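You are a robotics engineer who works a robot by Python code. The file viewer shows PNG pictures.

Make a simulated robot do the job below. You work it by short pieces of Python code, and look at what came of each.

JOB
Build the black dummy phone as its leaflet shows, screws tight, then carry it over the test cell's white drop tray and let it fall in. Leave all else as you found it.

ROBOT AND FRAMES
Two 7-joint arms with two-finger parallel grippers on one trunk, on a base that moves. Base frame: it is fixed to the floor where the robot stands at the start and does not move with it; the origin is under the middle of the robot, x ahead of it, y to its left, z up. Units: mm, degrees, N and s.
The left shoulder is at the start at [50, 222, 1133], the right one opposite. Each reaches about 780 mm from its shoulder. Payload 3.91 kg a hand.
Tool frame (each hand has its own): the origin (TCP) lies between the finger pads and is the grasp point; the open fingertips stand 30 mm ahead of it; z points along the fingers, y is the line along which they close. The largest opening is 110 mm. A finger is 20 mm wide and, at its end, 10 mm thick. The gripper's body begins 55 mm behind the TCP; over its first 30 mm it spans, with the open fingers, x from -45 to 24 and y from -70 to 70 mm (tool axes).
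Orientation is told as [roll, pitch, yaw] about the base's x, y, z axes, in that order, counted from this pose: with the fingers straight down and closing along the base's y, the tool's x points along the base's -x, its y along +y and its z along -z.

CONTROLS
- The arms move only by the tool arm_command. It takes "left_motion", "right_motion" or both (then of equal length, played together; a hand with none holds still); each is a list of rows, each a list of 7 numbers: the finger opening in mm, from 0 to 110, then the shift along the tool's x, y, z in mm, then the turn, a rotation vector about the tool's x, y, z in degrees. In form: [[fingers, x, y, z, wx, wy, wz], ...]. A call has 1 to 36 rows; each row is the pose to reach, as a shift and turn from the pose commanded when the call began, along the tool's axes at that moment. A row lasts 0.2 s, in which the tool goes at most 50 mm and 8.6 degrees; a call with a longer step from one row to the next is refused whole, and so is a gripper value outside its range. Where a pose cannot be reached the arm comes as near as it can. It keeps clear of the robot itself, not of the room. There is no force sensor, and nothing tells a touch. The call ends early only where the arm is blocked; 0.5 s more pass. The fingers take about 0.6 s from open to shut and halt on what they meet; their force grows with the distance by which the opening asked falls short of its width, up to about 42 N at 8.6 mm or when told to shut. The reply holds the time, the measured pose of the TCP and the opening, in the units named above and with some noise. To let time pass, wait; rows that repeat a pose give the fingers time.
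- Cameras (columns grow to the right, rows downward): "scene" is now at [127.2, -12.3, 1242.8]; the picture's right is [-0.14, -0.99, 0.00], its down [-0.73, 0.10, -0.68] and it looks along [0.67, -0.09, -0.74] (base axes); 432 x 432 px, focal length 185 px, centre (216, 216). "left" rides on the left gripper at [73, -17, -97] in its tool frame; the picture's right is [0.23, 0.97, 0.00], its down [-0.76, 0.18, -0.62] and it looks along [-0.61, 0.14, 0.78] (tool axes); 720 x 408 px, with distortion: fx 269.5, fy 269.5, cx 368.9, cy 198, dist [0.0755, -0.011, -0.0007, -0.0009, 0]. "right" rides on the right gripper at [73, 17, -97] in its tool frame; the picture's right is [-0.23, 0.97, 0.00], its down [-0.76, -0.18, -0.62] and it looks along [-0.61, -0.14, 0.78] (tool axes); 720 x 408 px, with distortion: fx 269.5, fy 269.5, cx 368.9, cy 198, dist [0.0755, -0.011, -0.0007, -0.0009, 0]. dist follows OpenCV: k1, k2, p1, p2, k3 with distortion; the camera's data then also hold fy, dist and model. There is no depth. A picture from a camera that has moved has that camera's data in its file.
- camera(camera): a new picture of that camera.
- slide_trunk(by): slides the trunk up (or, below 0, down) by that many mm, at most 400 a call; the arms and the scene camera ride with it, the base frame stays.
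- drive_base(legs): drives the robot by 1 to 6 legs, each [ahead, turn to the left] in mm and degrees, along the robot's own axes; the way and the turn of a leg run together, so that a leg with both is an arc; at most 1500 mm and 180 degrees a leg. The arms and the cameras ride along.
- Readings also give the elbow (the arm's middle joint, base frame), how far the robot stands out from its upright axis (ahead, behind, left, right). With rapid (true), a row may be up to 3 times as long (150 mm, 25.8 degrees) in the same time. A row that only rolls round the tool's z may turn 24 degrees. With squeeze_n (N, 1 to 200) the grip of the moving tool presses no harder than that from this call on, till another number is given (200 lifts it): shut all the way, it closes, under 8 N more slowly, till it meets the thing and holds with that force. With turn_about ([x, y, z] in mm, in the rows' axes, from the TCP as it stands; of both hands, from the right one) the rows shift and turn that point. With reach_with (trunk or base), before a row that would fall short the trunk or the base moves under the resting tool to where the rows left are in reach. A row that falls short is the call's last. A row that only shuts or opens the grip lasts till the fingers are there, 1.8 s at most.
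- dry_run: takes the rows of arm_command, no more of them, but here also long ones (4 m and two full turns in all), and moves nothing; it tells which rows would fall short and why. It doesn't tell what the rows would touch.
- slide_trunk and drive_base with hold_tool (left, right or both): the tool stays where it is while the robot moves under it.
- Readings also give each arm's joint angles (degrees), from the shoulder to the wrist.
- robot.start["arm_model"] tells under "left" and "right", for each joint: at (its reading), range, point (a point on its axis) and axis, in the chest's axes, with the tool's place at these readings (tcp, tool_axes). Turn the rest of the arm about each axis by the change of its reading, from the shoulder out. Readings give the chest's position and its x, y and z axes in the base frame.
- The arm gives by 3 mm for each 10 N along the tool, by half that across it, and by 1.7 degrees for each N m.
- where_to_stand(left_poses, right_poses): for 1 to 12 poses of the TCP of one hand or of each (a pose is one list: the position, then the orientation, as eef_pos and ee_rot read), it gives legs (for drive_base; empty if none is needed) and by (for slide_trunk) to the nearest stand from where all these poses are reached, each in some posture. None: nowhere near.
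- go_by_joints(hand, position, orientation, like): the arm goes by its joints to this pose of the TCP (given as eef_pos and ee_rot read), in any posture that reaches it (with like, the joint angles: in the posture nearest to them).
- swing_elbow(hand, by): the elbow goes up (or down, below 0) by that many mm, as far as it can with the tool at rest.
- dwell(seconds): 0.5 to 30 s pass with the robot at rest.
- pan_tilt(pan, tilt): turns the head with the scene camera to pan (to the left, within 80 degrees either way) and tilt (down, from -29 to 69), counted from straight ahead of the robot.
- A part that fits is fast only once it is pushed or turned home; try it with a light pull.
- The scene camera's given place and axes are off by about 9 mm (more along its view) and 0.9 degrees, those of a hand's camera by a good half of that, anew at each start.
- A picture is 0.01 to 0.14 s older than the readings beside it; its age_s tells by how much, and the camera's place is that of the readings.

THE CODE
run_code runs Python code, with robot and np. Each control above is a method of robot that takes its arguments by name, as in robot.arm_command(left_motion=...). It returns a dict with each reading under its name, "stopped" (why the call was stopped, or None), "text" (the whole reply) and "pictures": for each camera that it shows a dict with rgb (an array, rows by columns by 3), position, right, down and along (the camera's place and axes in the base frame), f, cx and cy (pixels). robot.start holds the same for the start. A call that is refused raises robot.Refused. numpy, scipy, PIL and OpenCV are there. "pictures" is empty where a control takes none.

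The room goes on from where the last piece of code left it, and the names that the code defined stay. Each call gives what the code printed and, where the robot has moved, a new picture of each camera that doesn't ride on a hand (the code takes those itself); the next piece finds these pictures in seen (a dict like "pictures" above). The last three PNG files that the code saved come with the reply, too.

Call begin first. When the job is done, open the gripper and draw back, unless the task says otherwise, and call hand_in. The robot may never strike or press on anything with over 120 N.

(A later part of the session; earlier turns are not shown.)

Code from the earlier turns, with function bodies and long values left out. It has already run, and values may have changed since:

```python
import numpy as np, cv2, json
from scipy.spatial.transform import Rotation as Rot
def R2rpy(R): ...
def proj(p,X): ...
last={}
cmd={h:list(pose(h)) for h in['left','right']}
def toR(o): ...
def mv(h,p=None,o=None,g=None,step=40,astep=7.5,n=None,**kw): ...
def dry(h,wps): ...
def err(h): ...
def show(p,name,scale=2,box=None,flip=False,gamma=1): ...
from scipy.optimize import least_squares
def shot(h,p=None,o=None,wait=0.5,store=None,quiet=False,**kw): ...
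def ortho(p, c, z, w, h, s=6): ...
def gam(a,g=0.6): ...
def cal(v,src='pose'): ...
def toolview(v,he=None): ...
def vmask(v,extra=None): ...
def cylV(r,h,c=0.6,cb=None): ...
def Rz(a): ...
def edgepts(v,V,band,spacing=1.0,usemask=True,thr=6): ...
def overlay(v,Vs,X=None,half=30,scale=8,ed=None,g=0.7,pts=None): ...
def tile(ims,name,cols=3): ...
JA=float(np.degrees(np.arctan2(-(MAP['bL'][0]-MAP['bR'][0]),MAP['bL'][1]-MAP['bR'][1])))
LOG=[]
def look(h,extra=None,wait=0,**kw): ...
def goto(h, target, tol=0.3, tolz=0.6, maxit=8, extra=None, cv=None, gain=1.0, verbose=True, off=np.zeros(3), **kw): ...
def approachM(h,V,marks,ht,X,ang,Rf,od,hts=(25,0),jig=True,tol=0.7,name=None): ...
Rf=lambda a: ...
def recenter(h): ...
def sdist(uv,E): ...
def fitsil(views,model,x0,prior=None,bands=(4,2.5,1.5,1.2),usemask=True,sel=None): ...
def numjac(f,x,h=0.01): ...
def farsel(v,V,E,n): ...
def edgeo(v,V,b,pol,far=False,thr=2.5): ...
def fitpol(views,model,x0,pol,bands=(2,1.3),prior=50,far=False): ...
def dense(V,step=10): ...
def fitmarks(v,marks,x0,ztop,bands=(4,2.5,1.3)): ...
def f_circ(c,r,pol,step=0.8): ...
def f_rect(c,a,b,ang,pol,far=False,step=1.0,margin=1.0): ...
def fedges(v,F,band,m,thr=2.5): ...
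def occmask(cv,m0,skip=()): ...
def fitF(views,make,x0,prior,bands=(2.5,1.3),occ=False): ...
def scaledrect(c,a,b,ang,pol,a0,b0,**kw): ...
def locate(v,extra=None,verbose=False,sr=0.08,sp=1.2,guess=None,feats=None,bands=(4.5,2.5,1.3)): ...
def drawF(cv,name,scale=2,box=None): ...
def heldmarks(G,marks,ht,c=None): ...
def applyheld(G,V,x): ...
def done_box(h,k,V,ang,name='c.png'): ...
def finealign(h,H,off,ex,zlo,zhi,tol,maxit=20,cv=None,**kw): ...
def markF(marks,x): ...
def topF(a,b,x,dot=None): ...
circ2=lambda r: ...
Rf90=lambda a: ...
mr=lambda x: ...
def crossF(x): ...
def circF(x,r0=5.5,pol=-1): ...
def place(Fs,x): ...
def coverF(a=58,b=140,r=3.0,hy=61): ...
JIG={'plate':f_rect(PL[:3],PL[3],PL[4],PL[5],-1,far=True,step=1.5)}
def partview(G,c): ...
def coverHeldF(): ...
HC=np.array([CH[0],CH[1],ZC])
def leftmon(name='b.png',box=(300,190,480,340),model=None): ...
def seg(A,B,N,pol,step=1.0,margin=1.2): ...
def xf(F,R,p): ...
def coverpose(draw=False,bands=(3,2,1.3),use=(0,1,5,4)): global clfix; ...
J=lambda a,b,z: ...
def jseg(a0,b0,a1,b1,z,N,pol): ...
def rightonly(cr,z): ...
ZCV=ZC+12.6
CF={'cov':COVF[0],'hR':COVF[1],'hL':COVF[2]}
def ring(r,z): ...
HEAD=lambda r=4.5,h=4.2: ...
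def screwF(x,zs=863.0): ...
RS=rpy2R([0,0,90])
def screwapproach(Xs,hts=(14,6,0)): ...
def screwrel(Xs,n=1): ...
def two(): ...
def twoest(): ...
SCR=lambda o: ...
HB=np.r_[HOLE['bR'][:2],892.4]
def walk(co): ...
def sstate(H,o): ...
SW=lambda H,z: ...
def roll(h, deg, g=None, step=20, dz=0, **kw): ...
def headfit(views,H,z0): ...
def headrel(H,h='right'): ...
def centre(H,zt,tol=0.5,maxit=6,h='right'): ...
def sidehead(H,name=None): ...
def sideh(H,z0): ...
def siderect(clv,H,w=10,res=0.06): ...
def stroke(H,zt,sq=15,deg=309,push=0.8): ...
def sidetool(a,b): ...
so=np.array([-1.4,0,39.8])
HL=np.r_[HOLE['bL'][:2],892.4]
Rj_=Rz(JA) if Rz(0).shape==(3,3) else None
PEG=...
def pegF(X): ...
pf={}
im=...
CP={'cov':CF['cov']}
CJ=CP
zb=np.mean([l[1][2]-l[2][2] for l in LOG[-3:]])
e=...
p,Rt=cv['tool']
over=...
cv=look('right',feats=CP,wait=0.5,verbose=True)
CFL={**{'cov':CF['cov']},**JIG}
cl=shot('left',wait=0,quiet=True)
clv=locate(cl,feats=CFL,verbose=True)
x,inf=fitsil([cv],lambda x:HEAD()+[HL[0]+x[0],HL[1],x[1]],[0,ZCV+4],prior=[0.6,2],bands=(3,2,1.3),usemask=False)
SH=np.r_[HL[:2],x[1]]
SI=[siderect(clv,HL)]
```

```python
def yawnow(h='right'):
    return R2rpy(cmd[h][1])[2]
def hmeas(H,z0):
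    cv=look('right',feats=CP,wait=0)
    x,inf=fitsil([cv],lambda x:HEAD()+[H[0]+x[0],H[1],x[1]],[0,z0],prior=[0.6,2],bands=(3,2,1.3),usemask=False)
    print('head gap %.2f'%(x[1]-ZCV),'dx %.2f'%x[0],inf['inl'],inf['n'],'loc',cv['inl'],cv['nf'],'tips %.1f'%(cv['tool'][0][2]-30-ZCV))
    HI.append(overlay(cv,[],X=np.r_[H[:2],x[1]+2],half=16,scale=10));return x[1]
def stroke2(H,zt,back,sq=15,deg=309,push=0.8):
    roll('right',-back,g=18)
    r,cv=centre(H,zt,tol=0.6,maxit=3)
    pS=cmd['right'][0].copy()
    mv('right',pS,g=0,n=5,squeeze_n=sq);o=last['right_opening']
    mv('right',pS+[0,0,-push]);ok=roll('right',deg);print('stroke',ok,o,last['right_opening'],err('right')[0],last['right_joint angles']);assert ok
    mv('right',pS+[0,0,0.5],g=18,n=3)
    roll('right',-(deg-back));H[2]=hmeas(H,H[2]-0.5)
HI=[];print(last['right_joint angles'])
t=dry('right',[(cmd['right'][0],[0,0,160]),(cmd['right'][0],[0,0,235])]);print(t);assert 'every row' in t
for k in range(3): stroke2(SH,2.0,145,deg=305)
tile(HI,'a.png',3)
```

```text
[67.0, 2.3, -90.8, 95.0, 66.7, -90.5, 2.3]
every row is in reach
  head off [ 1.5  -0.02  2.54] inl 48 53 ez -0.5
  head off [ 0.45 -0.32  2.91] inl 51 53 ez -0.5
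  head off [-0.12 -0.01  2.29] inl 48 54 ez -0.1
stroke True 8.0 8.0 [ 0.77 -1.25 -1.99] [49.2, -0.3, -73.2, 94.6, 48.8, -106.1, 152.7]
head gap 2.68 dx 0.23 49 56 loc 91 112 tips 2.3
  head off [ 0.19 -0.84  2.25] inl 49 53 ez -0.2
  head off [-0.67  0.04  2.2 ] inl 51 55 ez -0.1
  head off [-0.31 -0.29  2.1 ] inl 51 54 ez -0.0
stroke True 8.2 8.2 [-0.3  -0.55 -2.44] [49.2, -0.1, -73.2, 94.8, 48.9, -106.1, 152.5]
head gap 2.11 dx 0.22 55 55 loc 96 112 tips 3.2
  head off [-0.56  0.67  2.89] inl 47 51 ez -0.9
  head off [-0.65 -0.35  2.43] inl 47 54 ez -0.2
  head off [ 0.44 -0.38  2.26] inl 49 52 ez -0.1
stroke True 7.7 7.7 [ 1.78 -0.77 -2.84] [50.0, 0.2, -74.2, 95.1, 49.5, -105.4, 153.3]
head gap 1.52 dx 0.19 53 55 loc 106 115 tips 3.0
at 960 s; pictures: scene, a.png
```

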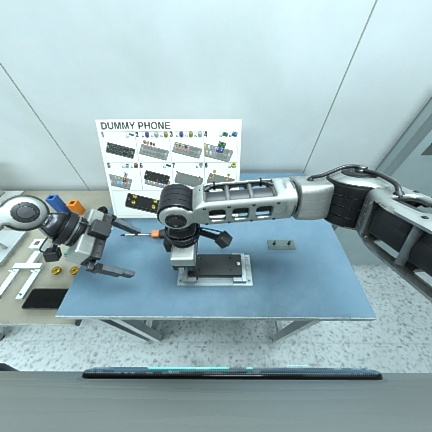

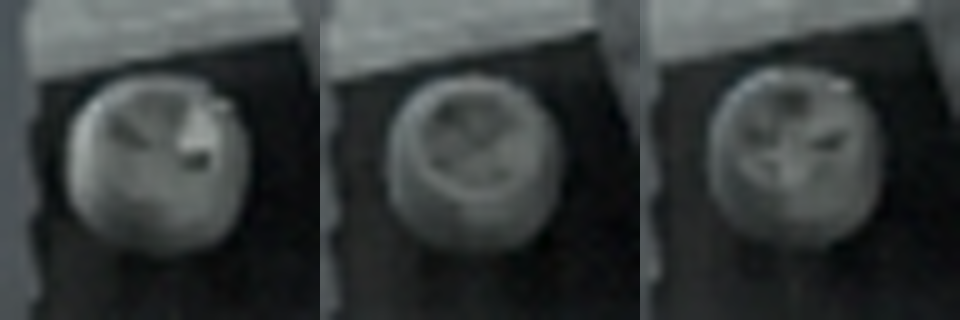

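```python
for k in range(3): stroke2(SH,1.6,145,deg=305,push=0.6)
tile(HI,'a.png',3)
```

```text
head off [1.1  1.4  1.34] inl 39 52 ez 0.3
  head off [-0.51  0.61  1.74] inl 49 51 ez -0.1
  head off [-0.58 -0.65  2.  ] inl 48 51 ez -0.1
  head off [ 0.61 -0.86  3.01] inl 47 51 ez -0.5
stroke True 7.6 7.5 [ 1.11  1.05 -1.99] [50.4, -0.2, -74.3, 94.6, 50.0, -105.6, 153.2]
head gap 0.81 dx 0.23 52 55 loc 107 115 tips 3.6
  head off [-0.15 -0.4   3.52] inl 45 52 ez -1.9
  head off [-0.09 -0.44  1.36] inl 48 54 ez 0.1
stroke True 7.9 8.1 [ 1.66 -2.33 -1.08] [50.2, 0.0, -74.1, 94.5, 50.0, -105.3, 152.7]
head gap 0.44 dx 0.21 52 55 loc 91 111 tips 1.4
  head off [0.53 0.45 2.19] inl 44 52 ez -0.6
stroke True 7.6 8.0 [ 1.12 -1.47 -2.08] [51.2, 0.3, -75.1, 94.8, 51.2, -104.5, 154.0]
head gap 0.46 dx 0.18 55 55 loc 100 112 tips 1.8
at 996 s; pictures: scene, a.png
```

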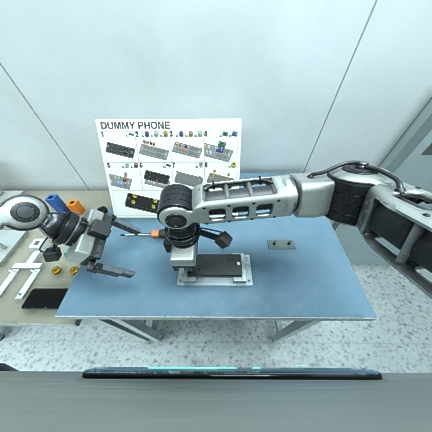

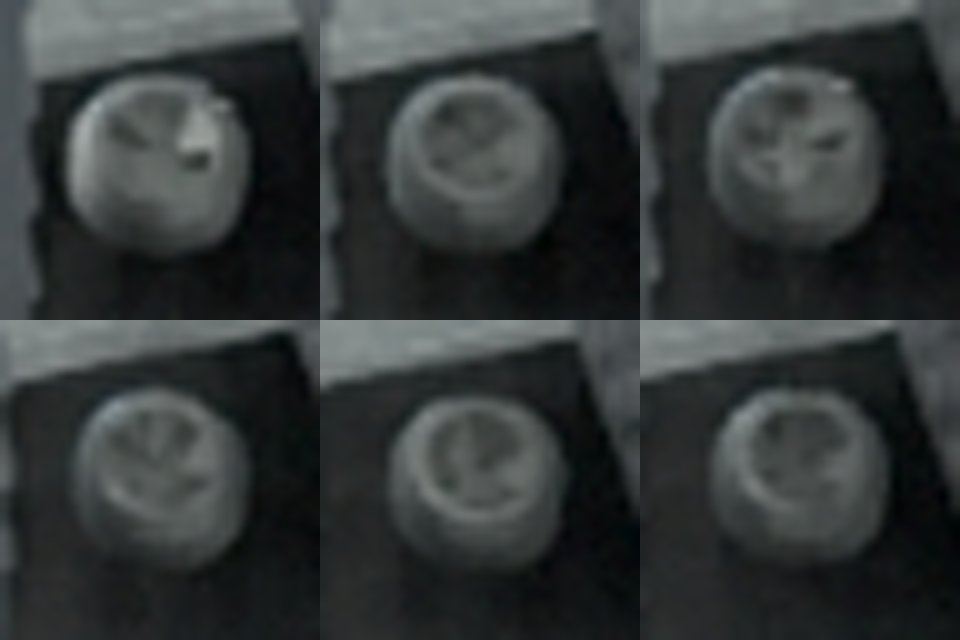

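```python
def toprect(cv,X,w=6.5,res=0.03,g=0.8):
    # view from above: +n up, +y left
    A,B=np.meshgrid(np.arange(w,-w,-res),np.arange(w,-w,-res))
    Pp=np.stack([X[0]+B,X[1]+A,X[2]+0*A],-1);q=proj(cv,Pp.reshape(-1,3)).reshape(A.shape+(2,)).astype(np.float32)
    im=cv2.remap(cv['rgb'],q[...,0],q[...,1],cv2.INTER_LANCZOS4).astype(float);lo,hi=np.percentile(im,[2,99.8])
    return (255*np.clip((im-lo)/(hi-lo),0,1)**g).astype(np.uint8)
mv('right',cmd['right'][0]+[0,0,25],g=22,step=12)
XV={}
# left screw: camera on the -y side, fingers beyond the left end
pL=np.array([HL[0]-22,HL[1]+52,915]);t=dry('right',[(pL+[0,0,35],RS),(pL,RS)]);print(t);assert 'every row' in t
mv('left',[650,290,1000],[0,-30,-82])
mv('right',pL+[0,0,35],RS,g=10);mv('right',pL,RS);cv=look('right',feats=CP,wait=0.5,verbose=True);XV['L0']=cv
mv('right',pL+[0,0,35],RS)
pR=np.array([HB[0]-22,HB[1]+52,935]);mv('right',pR+[0,0,15],RS);mv('right',pR,RS);cv=look('right',feats=CP,wait=0.5,verbose=True);XV['R0']=cv
tile([toprect(XV['L0'],HL+[0,0,6.5]),toprect(XV['R0'],HB+[0,0,6.5])],'a.png',2)
show(XV['L0'],'b.png',2,flip=True,gamma=0.7)
```

```text
every row is in reach
loc [616.79 122.97 910.36] [ 0.09  0.5  90.09] vs meas [ 1.14  0.59 -0.04  0.   -0.01 -0.01] n 64 60 med 0.05 sd [0.63 0.21 0.97] {'cov': 59, 'pLF': 5}
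loc [613.14   1.07 933.71] [-0.01  0.51 90.09] vs meas [ 0.26 -1.01  0.51 -0.01 -0.01 -0.01] n 77 69 med 0.05 sd [0.11 0.09 0.23] {'cov': 54, 'pRF': 12, 'pRN': 11}
at 1003 s; pictures: scene, a.png, b.png
```

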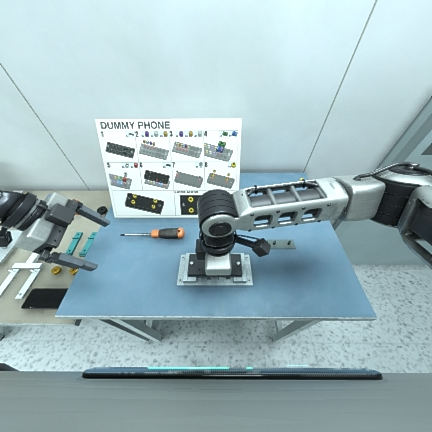

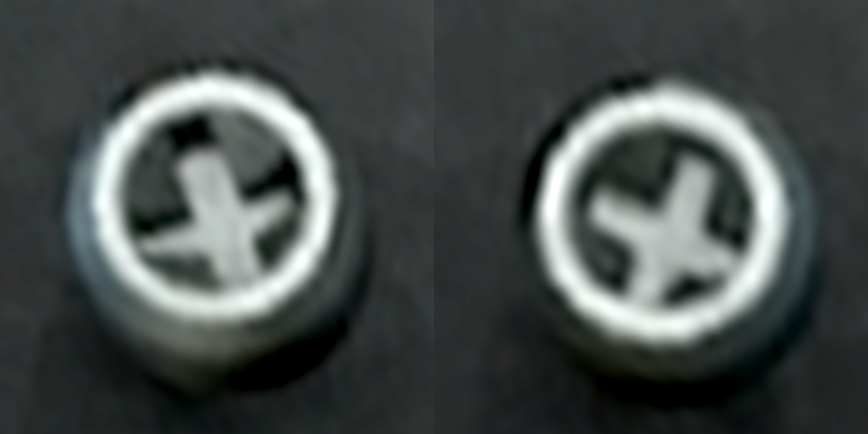

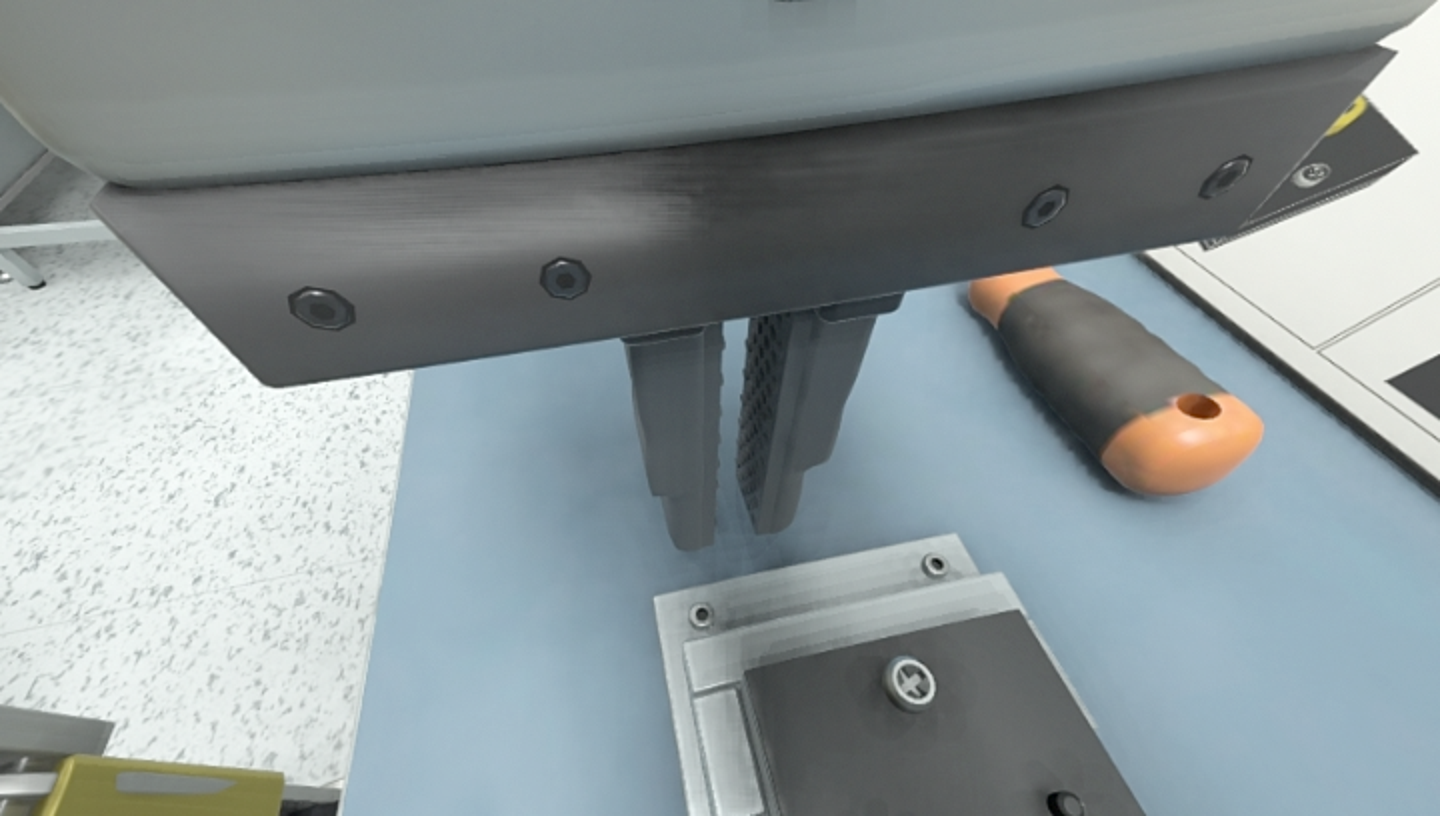

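```python
mv('right',[640,-60,990],RS);mv('right',[660,-150,1000],[0,0,60])
DV=[]
t=dry('left',[([740,215,965],[0,0,-90]),([740,150,965],[0,0,-90]),([790,200,965],[0,0,0])]);print(t);assert 'every row' in t
shot('left',[735,235,950],[0,0,-90],store=DV)
shot('left',[740,130,950],[0,0,-90],store=DV)
shot('left',[785,200,950],[0,0,0],store=DV)
for i,v in enumerate(DV): show(v,'abc'[i]+'.png',2,flip=True,gamma=0.7)
```

```text
every row is in reach
True err [ 1.08  0.05 -0.1 ] [-0.3 -0.   0.2] [94.1, 50.9, -115.1, 103.9, 87.2, -67.8, -36.4]
True err [2.93 3.3  2.6 ] [-0.4 -0.1  0.3] [92.3, 34.5, -112.2, 100.2, 88.1, -68.8, -23.7]
True err [-0.76  1.42 -0.1 ] [ 0.  -0.3  0.2] [92.5, 40.0, -113.1, 91.2, 91.4, -68.3, 51.1]
at 1012 s; pictures: scene, a.png, b.png, c.png
```

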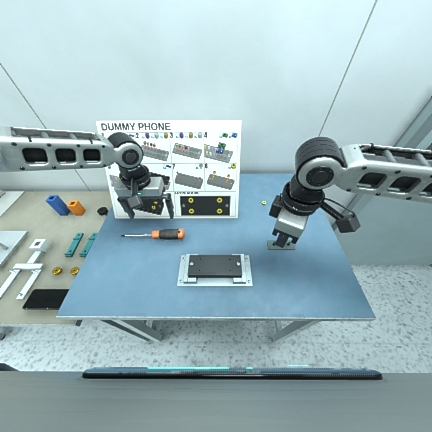

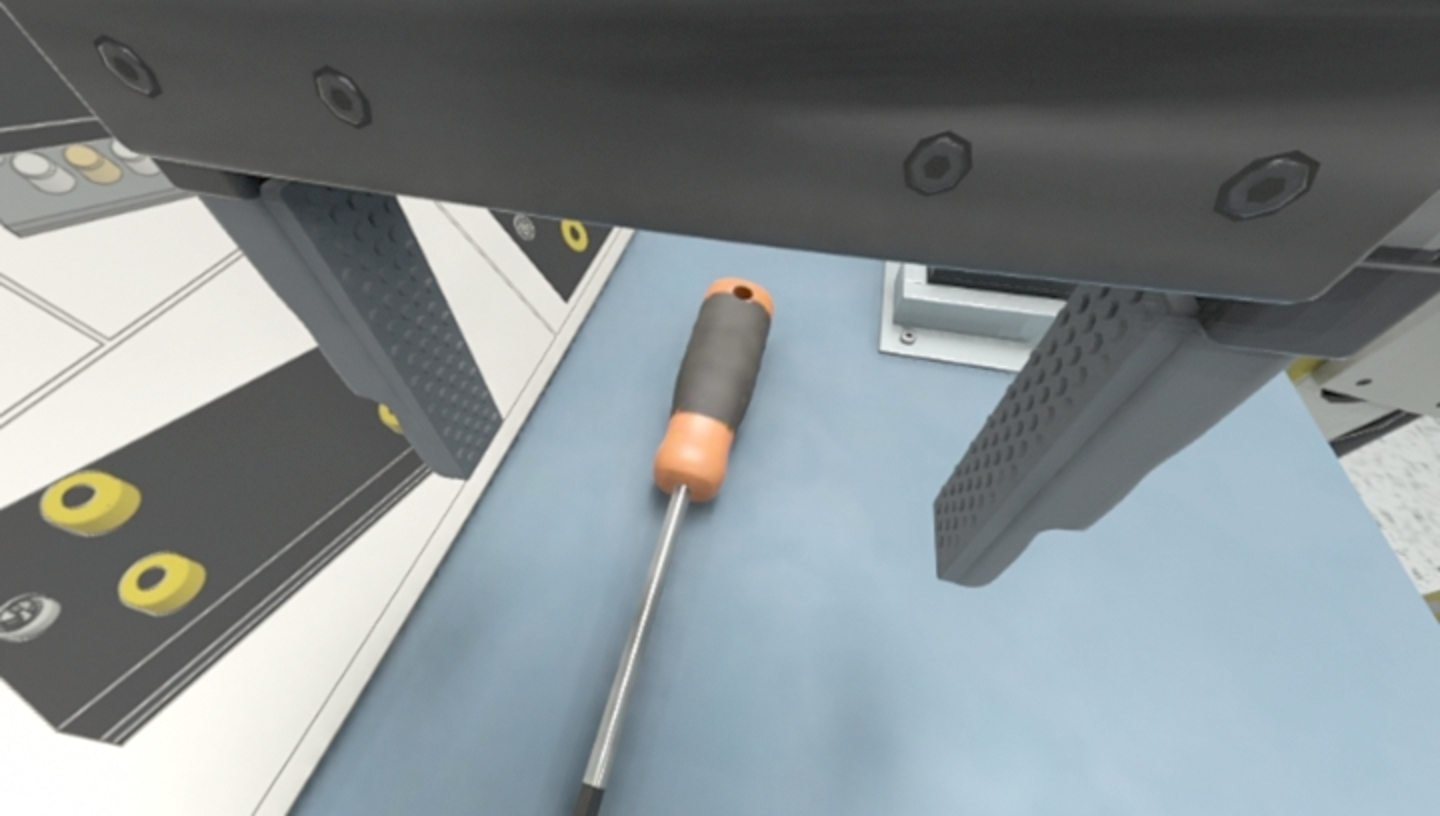

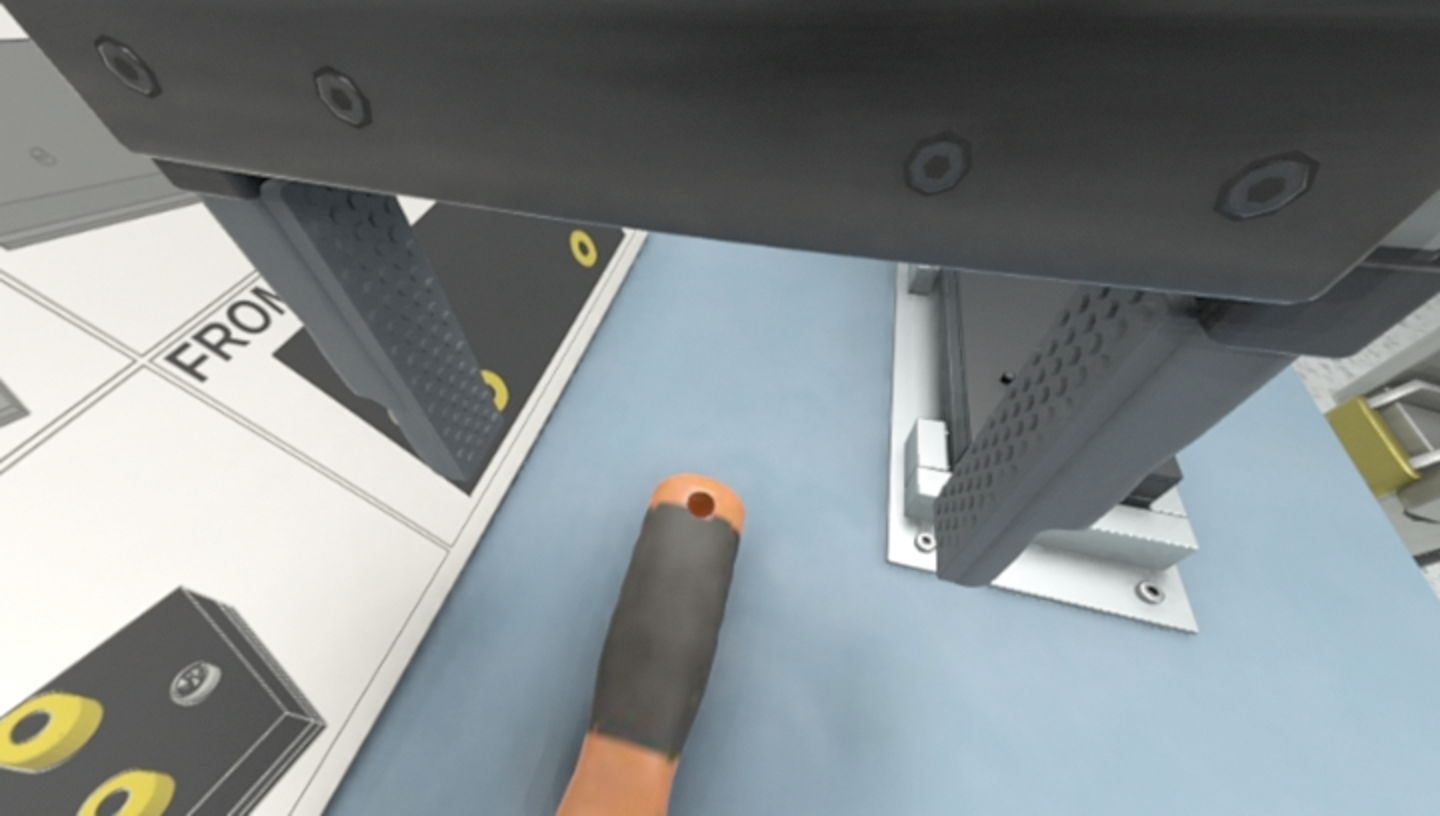

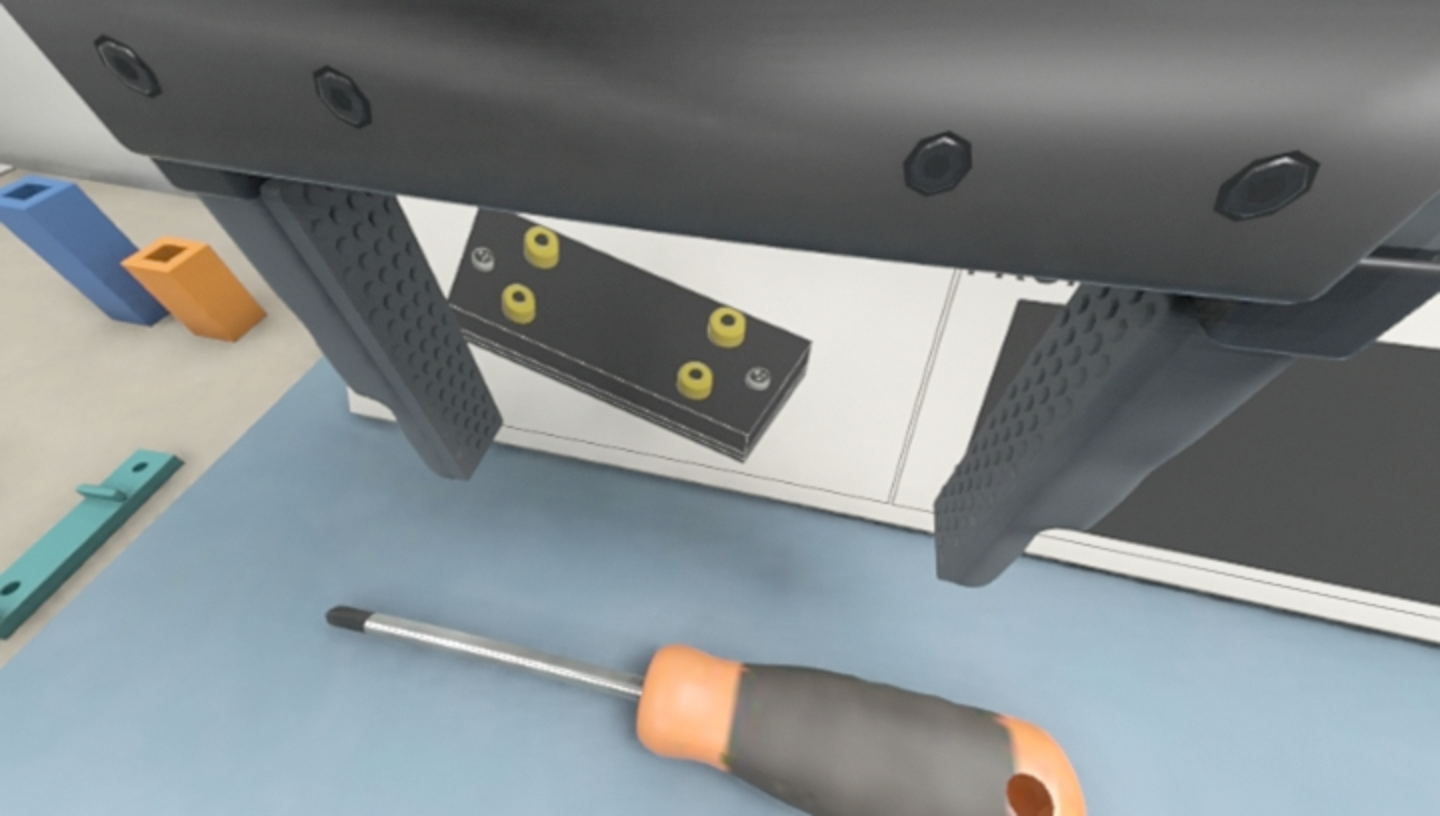

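```python
t=dry('left',[([700,215,965],[0,0,0]),([700,215,915],[0,-30,0])]);print(t)
t2=dry('right',[([738,30,950],[0,-45,90]),([738,45,908],[0,-45,90])]);print(t2);assert 'every row' in t2
mv('left',[700,230,990],[0,0,0])
mv('right',[725,-60,990],[0,-30,90],g=60);mv('right',[735,30,950],[0,-45,90]);shot('right',[735,45,908],[0,-45,90],store=DV)
show(DV[-1],'a.png',2,flip=True,gamma=0.7)
tile([overlay(cal(DV[-1]),[],X=np.array([748,110,874.]),half=50,scale=9)],'b.png',1)
mv('right',[735,20,960],[0,-45,90])
ims=[gam(ortho(cal(v),(748,200),874,230,60,6),0.7) for v in DV[:3]]
tile(ims,'c.png',1)
```

```text
every row is in reach
every row is in reach
True err [ 3.46 -1.18 -1.5 ] [-0.3   0.07 -0.13] [54.9, 24.6, -79.8, 87.1, 86.8, -46.0, -41.6]
at 1019 s; pictures: scene, a.png, b.png, c.png
```

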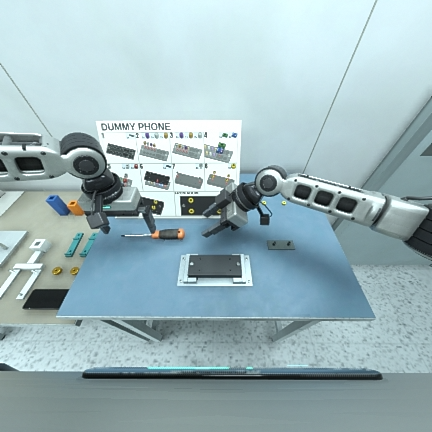

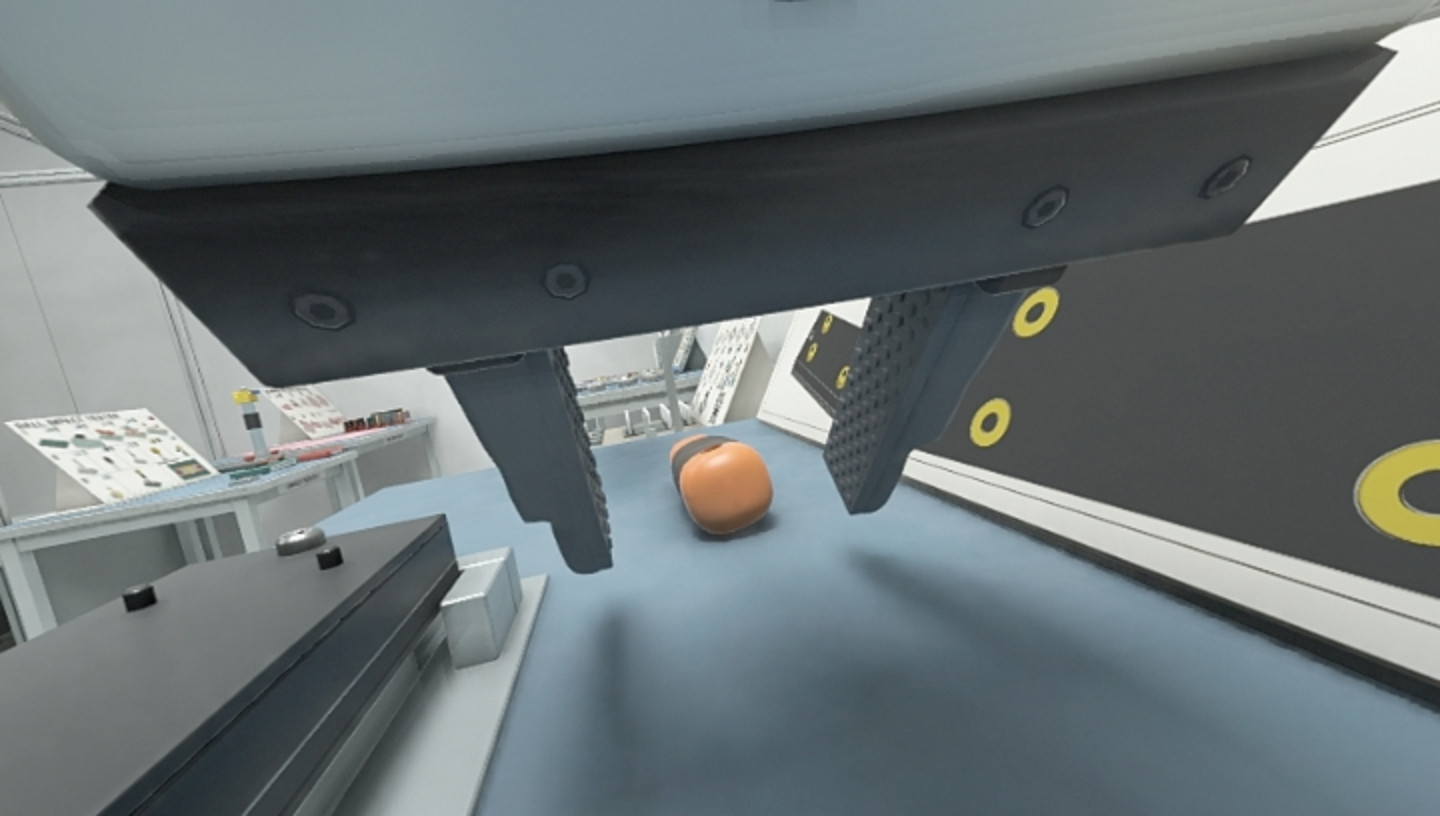

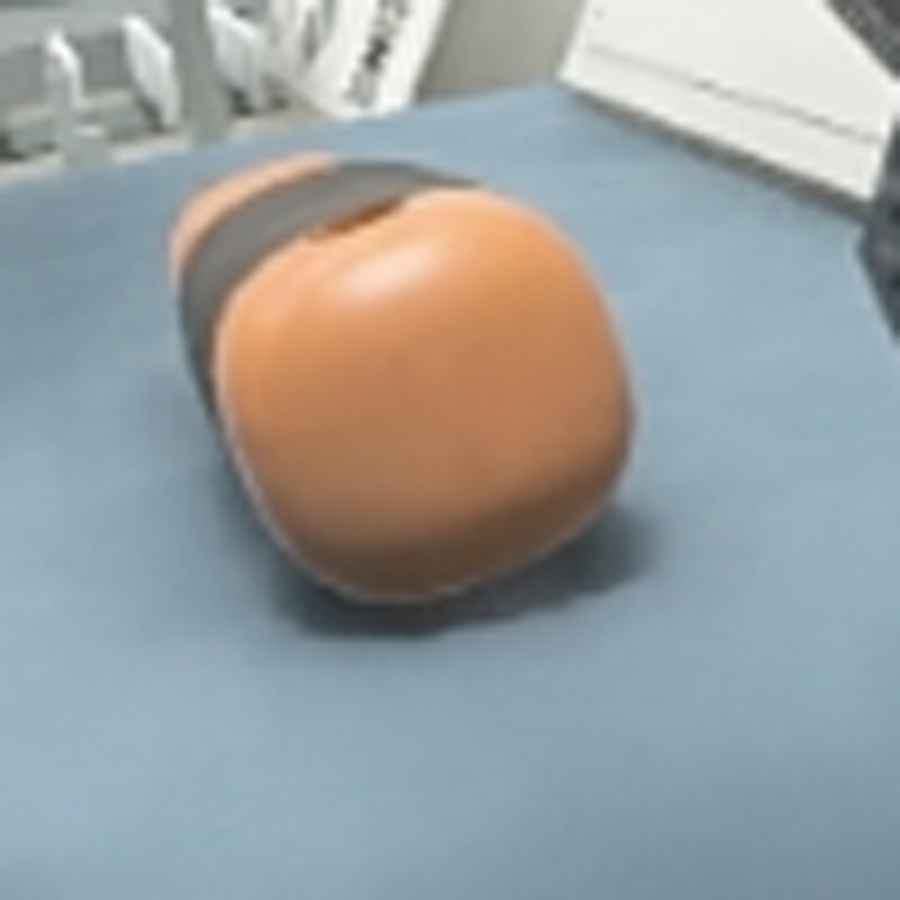

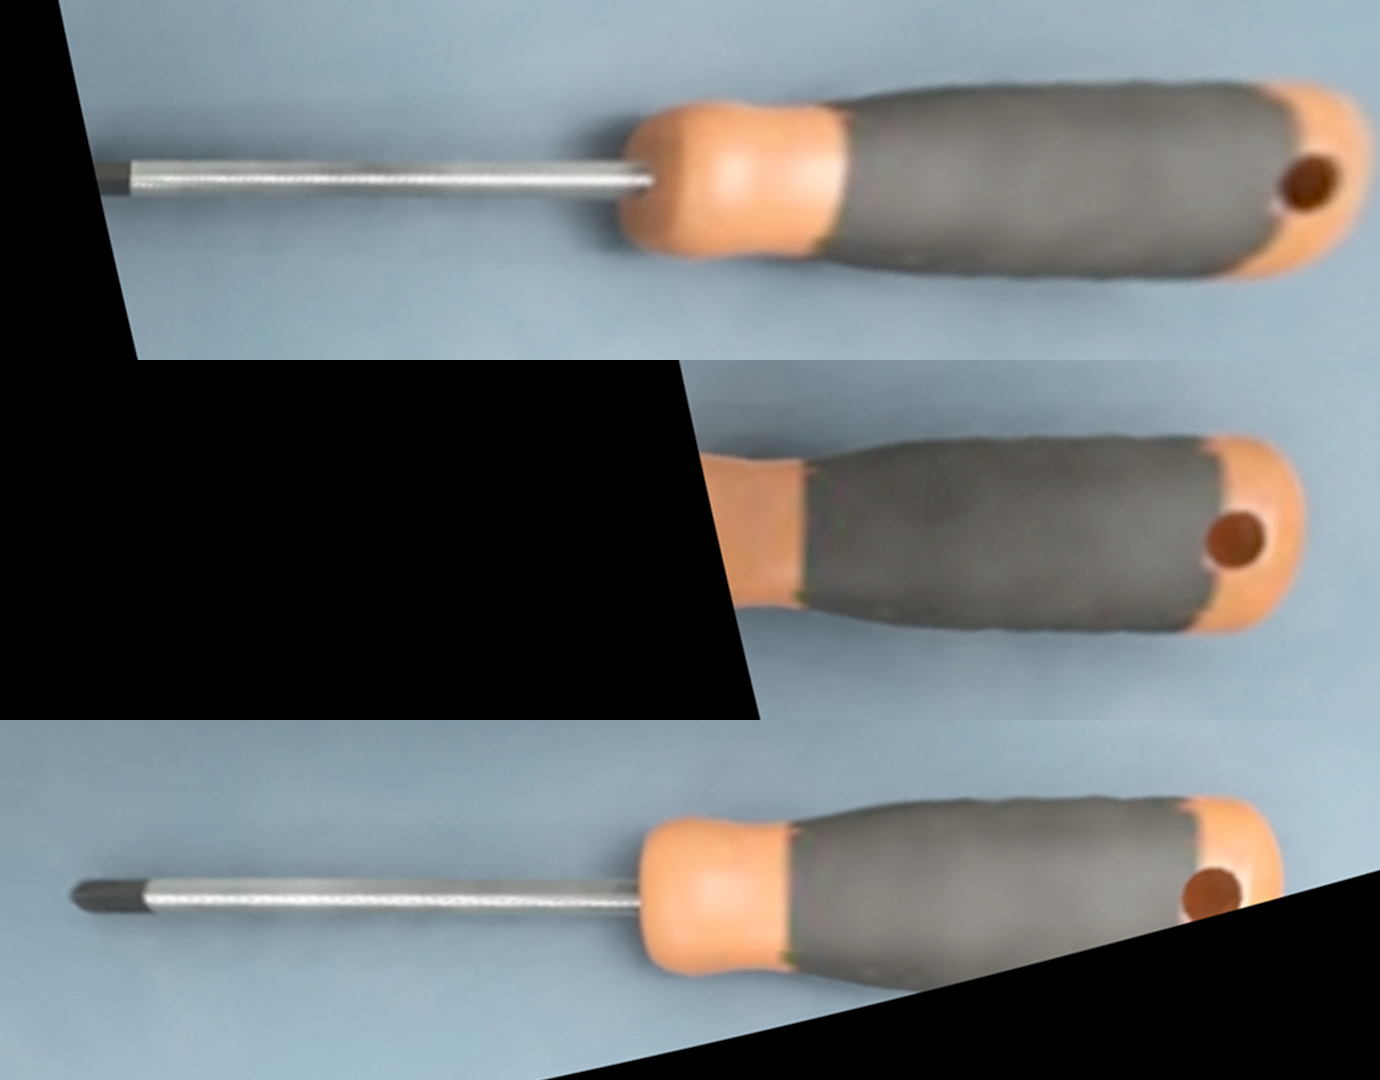

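```python
mv('right',[700,-90,1010],[0,-40,90])
RL=toR([0,0,-90])
t=dry('left',[([748,193,950],RL),([748,193,894],RL)]);print(t);assert 'every row' in t
mv('left',[748,193,950],RL,g=52);recenter('left');mv('left',[748,193,925],RL);c=shot('left',wait=0.5)
def dsec(s,hw,k=3.0,N=32):
    a=np.arange(N)*2*np.pi/N;return np.c_[hw*np.sign(np.cos(a))*np.abs(np.cos(a))**(2/k),hw*np.sign(np.sin(a))*np.abs(np.sin(a))**(2/k),np.full(N,s)]
# driver frame: z along the axis toward the tip, origin at the butt
DH=np.concatenate([dsec(s,w) for s,w in[(0,6),(2,11),(6,14.3),(12,15.4),(55,15.4),(66,14.6),(80,11.7)]])
DC=np.concatenate([dsec(s,w) for s,w in[(88,11.5),(97,12.5),(103,11),(106,7)]])
DS=np.concatenate([ring(2.9,106),ring(2.9,190)]);DT=np.concatenate([ring(2.8,190),ring(2.7,197),ring(0.6,201.5)])
def dplace(V,p,R): return V@R.T+p
Rd=Rot.from_euler('x',-3.6,degrees=True).as_matrix()@np.array([[1,0,0],[0,0,1],[0,-1,0.]])
pd=np.array([748.3,101.5,879.3])
tile([overlay(cal(c),[dplace(V,pd,Rd) for V in(DH,DC,DS,DT)],X=np.array([748,200,874.]),half=150,scale=3),overlay(cal(DV[2]),[dplace(V,pd,Rd) for V in(DH,DC,DS,DT)],X=np.array([748,205,874.]),half=225,scale=2)],'a.png',2)
```

```text
every row is in reach
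left recenter [-0.65  3.    2.1 ] [-0.2 -0.1  0.2]
True err [ 0.42  0.2  -0.8 ] [-0.2 -0.1  0.2] [90.9, 42.0, -115.5, 99.1, 86.5, -65.1, -31.8]
at 1025 s; pictures: scene, a.png
```

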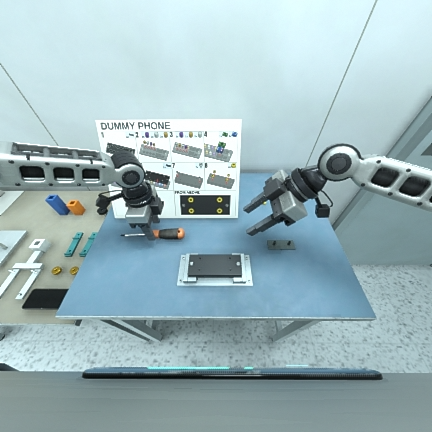

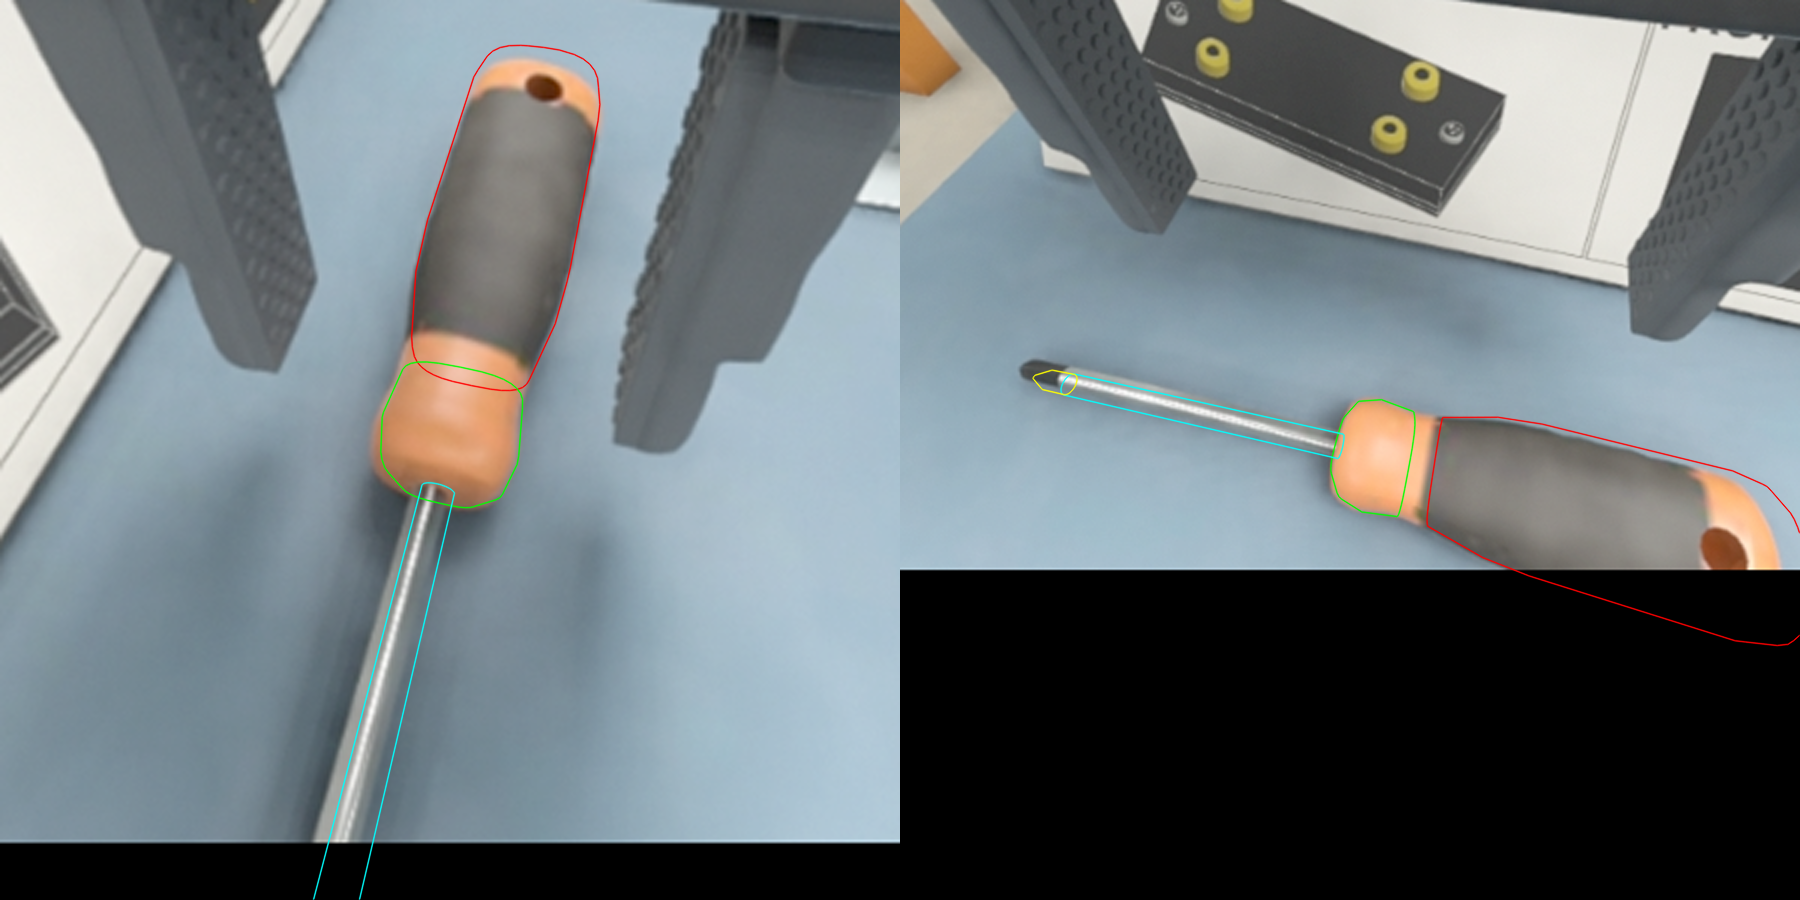

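```python
def fitparts(views,parts,x0,prior,bands=(7,4,2.5,1.5),usemask=True):
    x=np.array(x0,float);xp=x.copy();prior=np.array(prior,float)
    for b in bands:
        ed=[];Vs=parts(x)
        for vi,v in enumerate(views):
            hulls=[cv2.convexHull(proj(v,V).astype(np.float32)) if (((V-v['position'])@v['along'])/np.linalg.norm(V-v['position'],axis=1)).min()>0.45 else None for V in Vs]
            for k,V in enumerate(Vs):
                if hulls[k] is None: continue
                E,n,N=edgepts(v,V,b,usemask=usemask)
                keep=np.array([all(hulls[j] is None or j==k or cv2.pointPolygonTest(hulls[j],(float(e[0]),float(e[1])),True)<-2.5 for j in range(len(Vs))) for e in E],bool)
                if keep.sum()>2: ed.append((vi,k,E[keep]))
        def f(d):
            Vs=parts(xp+d);return np.concatenate([sdist(proj(views[vi],Vs[k]),E)/0.4 for vi,k,E in ed]+[d/prior])
        so_=least_squares(f,x-xp,loss='cauchy' if b<3 else 'soft_l1',f_scale=1.5,jac=lambda d:numjac(f,d));x=xp+so_.x
    r=so_.fun[:-len(x)]*0.4
    return x,dict(n=len(r),inl=int((abs(r)<.6).sum()),sd=np.sqrt(np.diag(np.linalg.pinv(so_.jac.T@so_.jac))),ed=ed)
DN=np.concatenate([dsec(s,w) for s,w in[(79,11.8),(90,11.6)]])
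Rd0=np.array([[1,0,0],[0,0,1],[0,-1,0.]])
def dpose(x,p0,Rb): 
    R=Rb@Rot.from_rotvec(np.radians([x[3],x[4],0])).as_matrix()@Rot.from_euler('z',x[5],degrees=True).as_matrix();return p0+x[:3]+Rb[:,2]*90-R[:,2]*90,R
def dparts(p,R): return [dplace(V,p,R) for V in(DH,DN,DC,DS,DT)]
vs=[cal(v) for v in DV[:3]+[c]]
for v in vs: v['mask']=vmask(v)
x,inf=fitparts(vs,lambda x:dparts(*dpose(x,np.array([749,102.5,875.]),Rd0)),[0,0,0,0,0,-10],[3,3,3,3,3,10])
pd,Rd=dpose(x,np.array([749,102.5,875.]),Rd0);print(x,inf['inl'],inf['n'],inf['sd'],pd,Rd[:,2])
tile([overlay(vs[3],dparts(pd,Rd),X=np.array([748,200,874.]),half=150,scale=3),overlay(vs[2],dparts(pd,Rd),X=np.array([748,205,874.]),half=225,scale=2)],'a.png',2)
```

```text
[  1.48  -0.37  -5.81  -3.74   1.45 -21.77] 859 1445 [0.03 0.07 0.15 0.13 0.03 0.3 ] [748.2  102.35 875.07] [ 0.03  1.   -0.07]
at 1025 s; pictures: a.png
```

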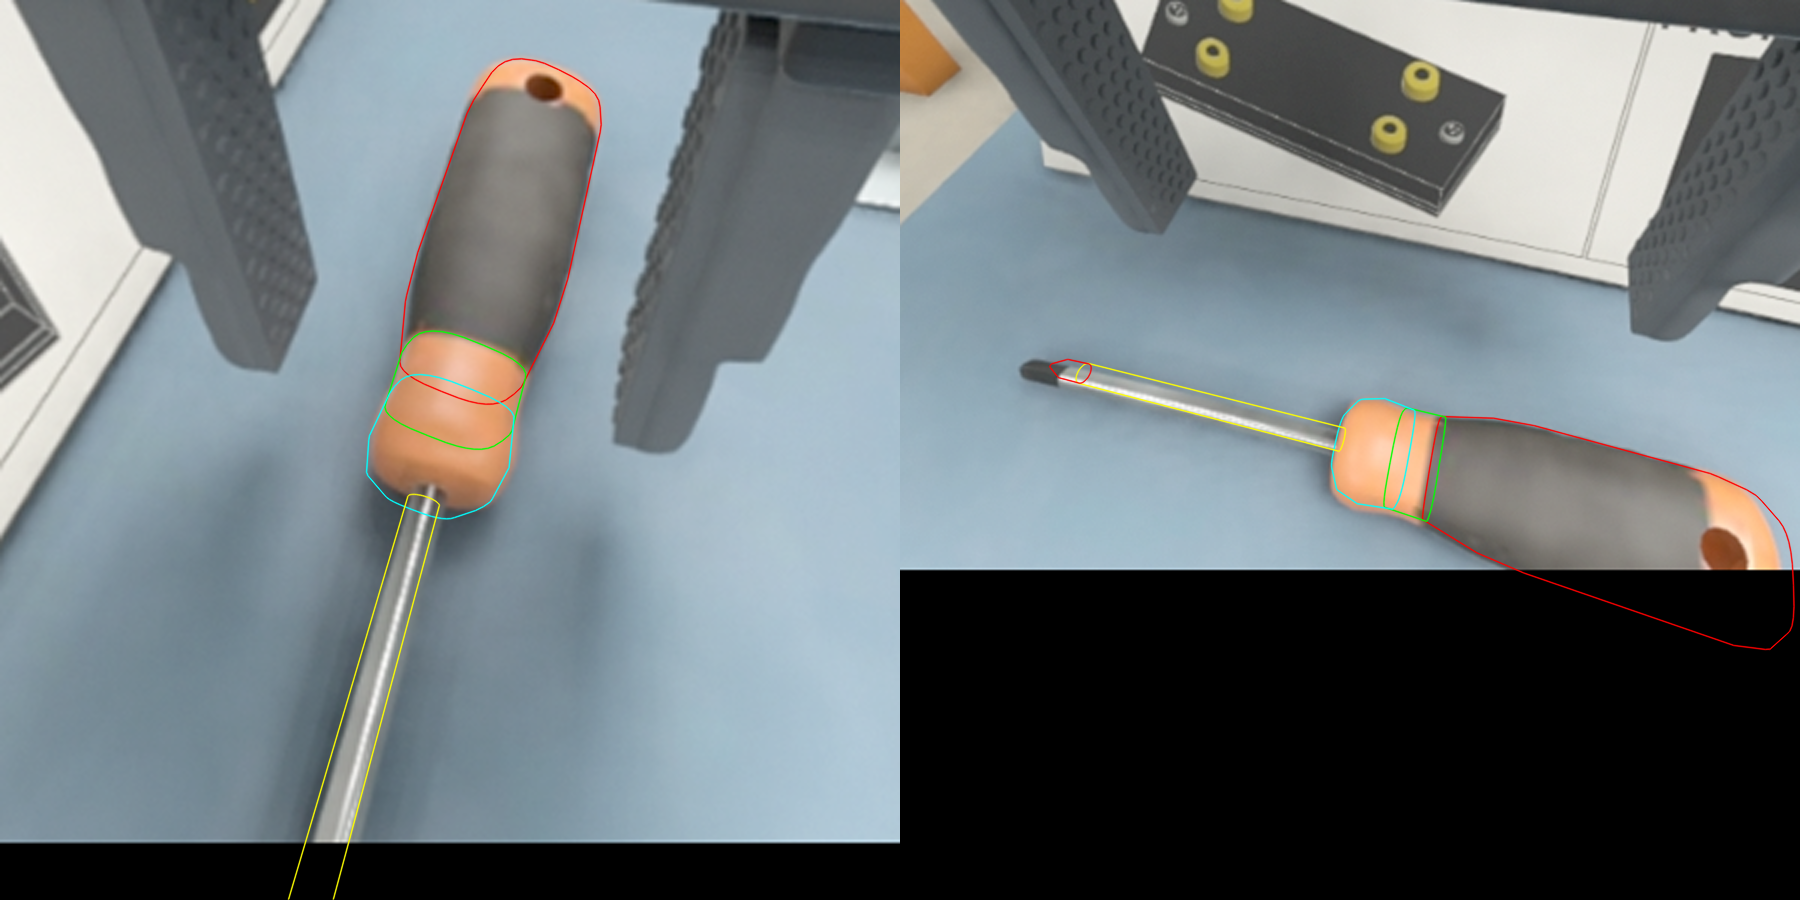

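```python
PL0=np.array([748.8,194,894.5])
mv('left',PL0,RL,step=10);c=shot('left',wait=0.5);im0=overlay(cal(c),[],X=np.array([748,200,874.]),half=120,scale=3)
mv('left',PL0,RL,g=32,n=2,squeeze_n=15);mv('left',PL0,RL,g=0,n=6,squeeze_n=15);print(last['left_opening'])
mv('left',PL0,RL,g=0,n=3,squeeze_n=200);print(last['left_opening']);cg=shot('left',wait=0.5);PLg=cg['pose'][0].copy()
mv('left',PL0+[0,0,25],RL,step=6);c=shot('left',wait=0.5);print(last['left_opening'])
tile([im0]+[overlay(toolview(k),[],X=np.array([5,0,20.]),half=120,scale=3) for k in(cg,c)],'a.png',3)
```

```text
True err [ 0.68 -1.04 -1.  ] [-0.2 -0.1  0.2] [88.6, 39.8, -118.1, 96.0, 85.5, -61.1, -31.9]
26.9
26.4
True err [ 0.51 -0.89 -1.1 ] [-0.2 -0.1  0.3] [88.6, 39.9, -118.1, 96.0, 85.4, -61.1, -31.9]
True err [ 1.34 -1.1  -0.7 ] [-0.2 -0.1  0.3] [91.1, 41.3, -116.8, 98.3, 86.9, -63.9, -31.9]
26.4
at 1033 s; pictures: scene
```

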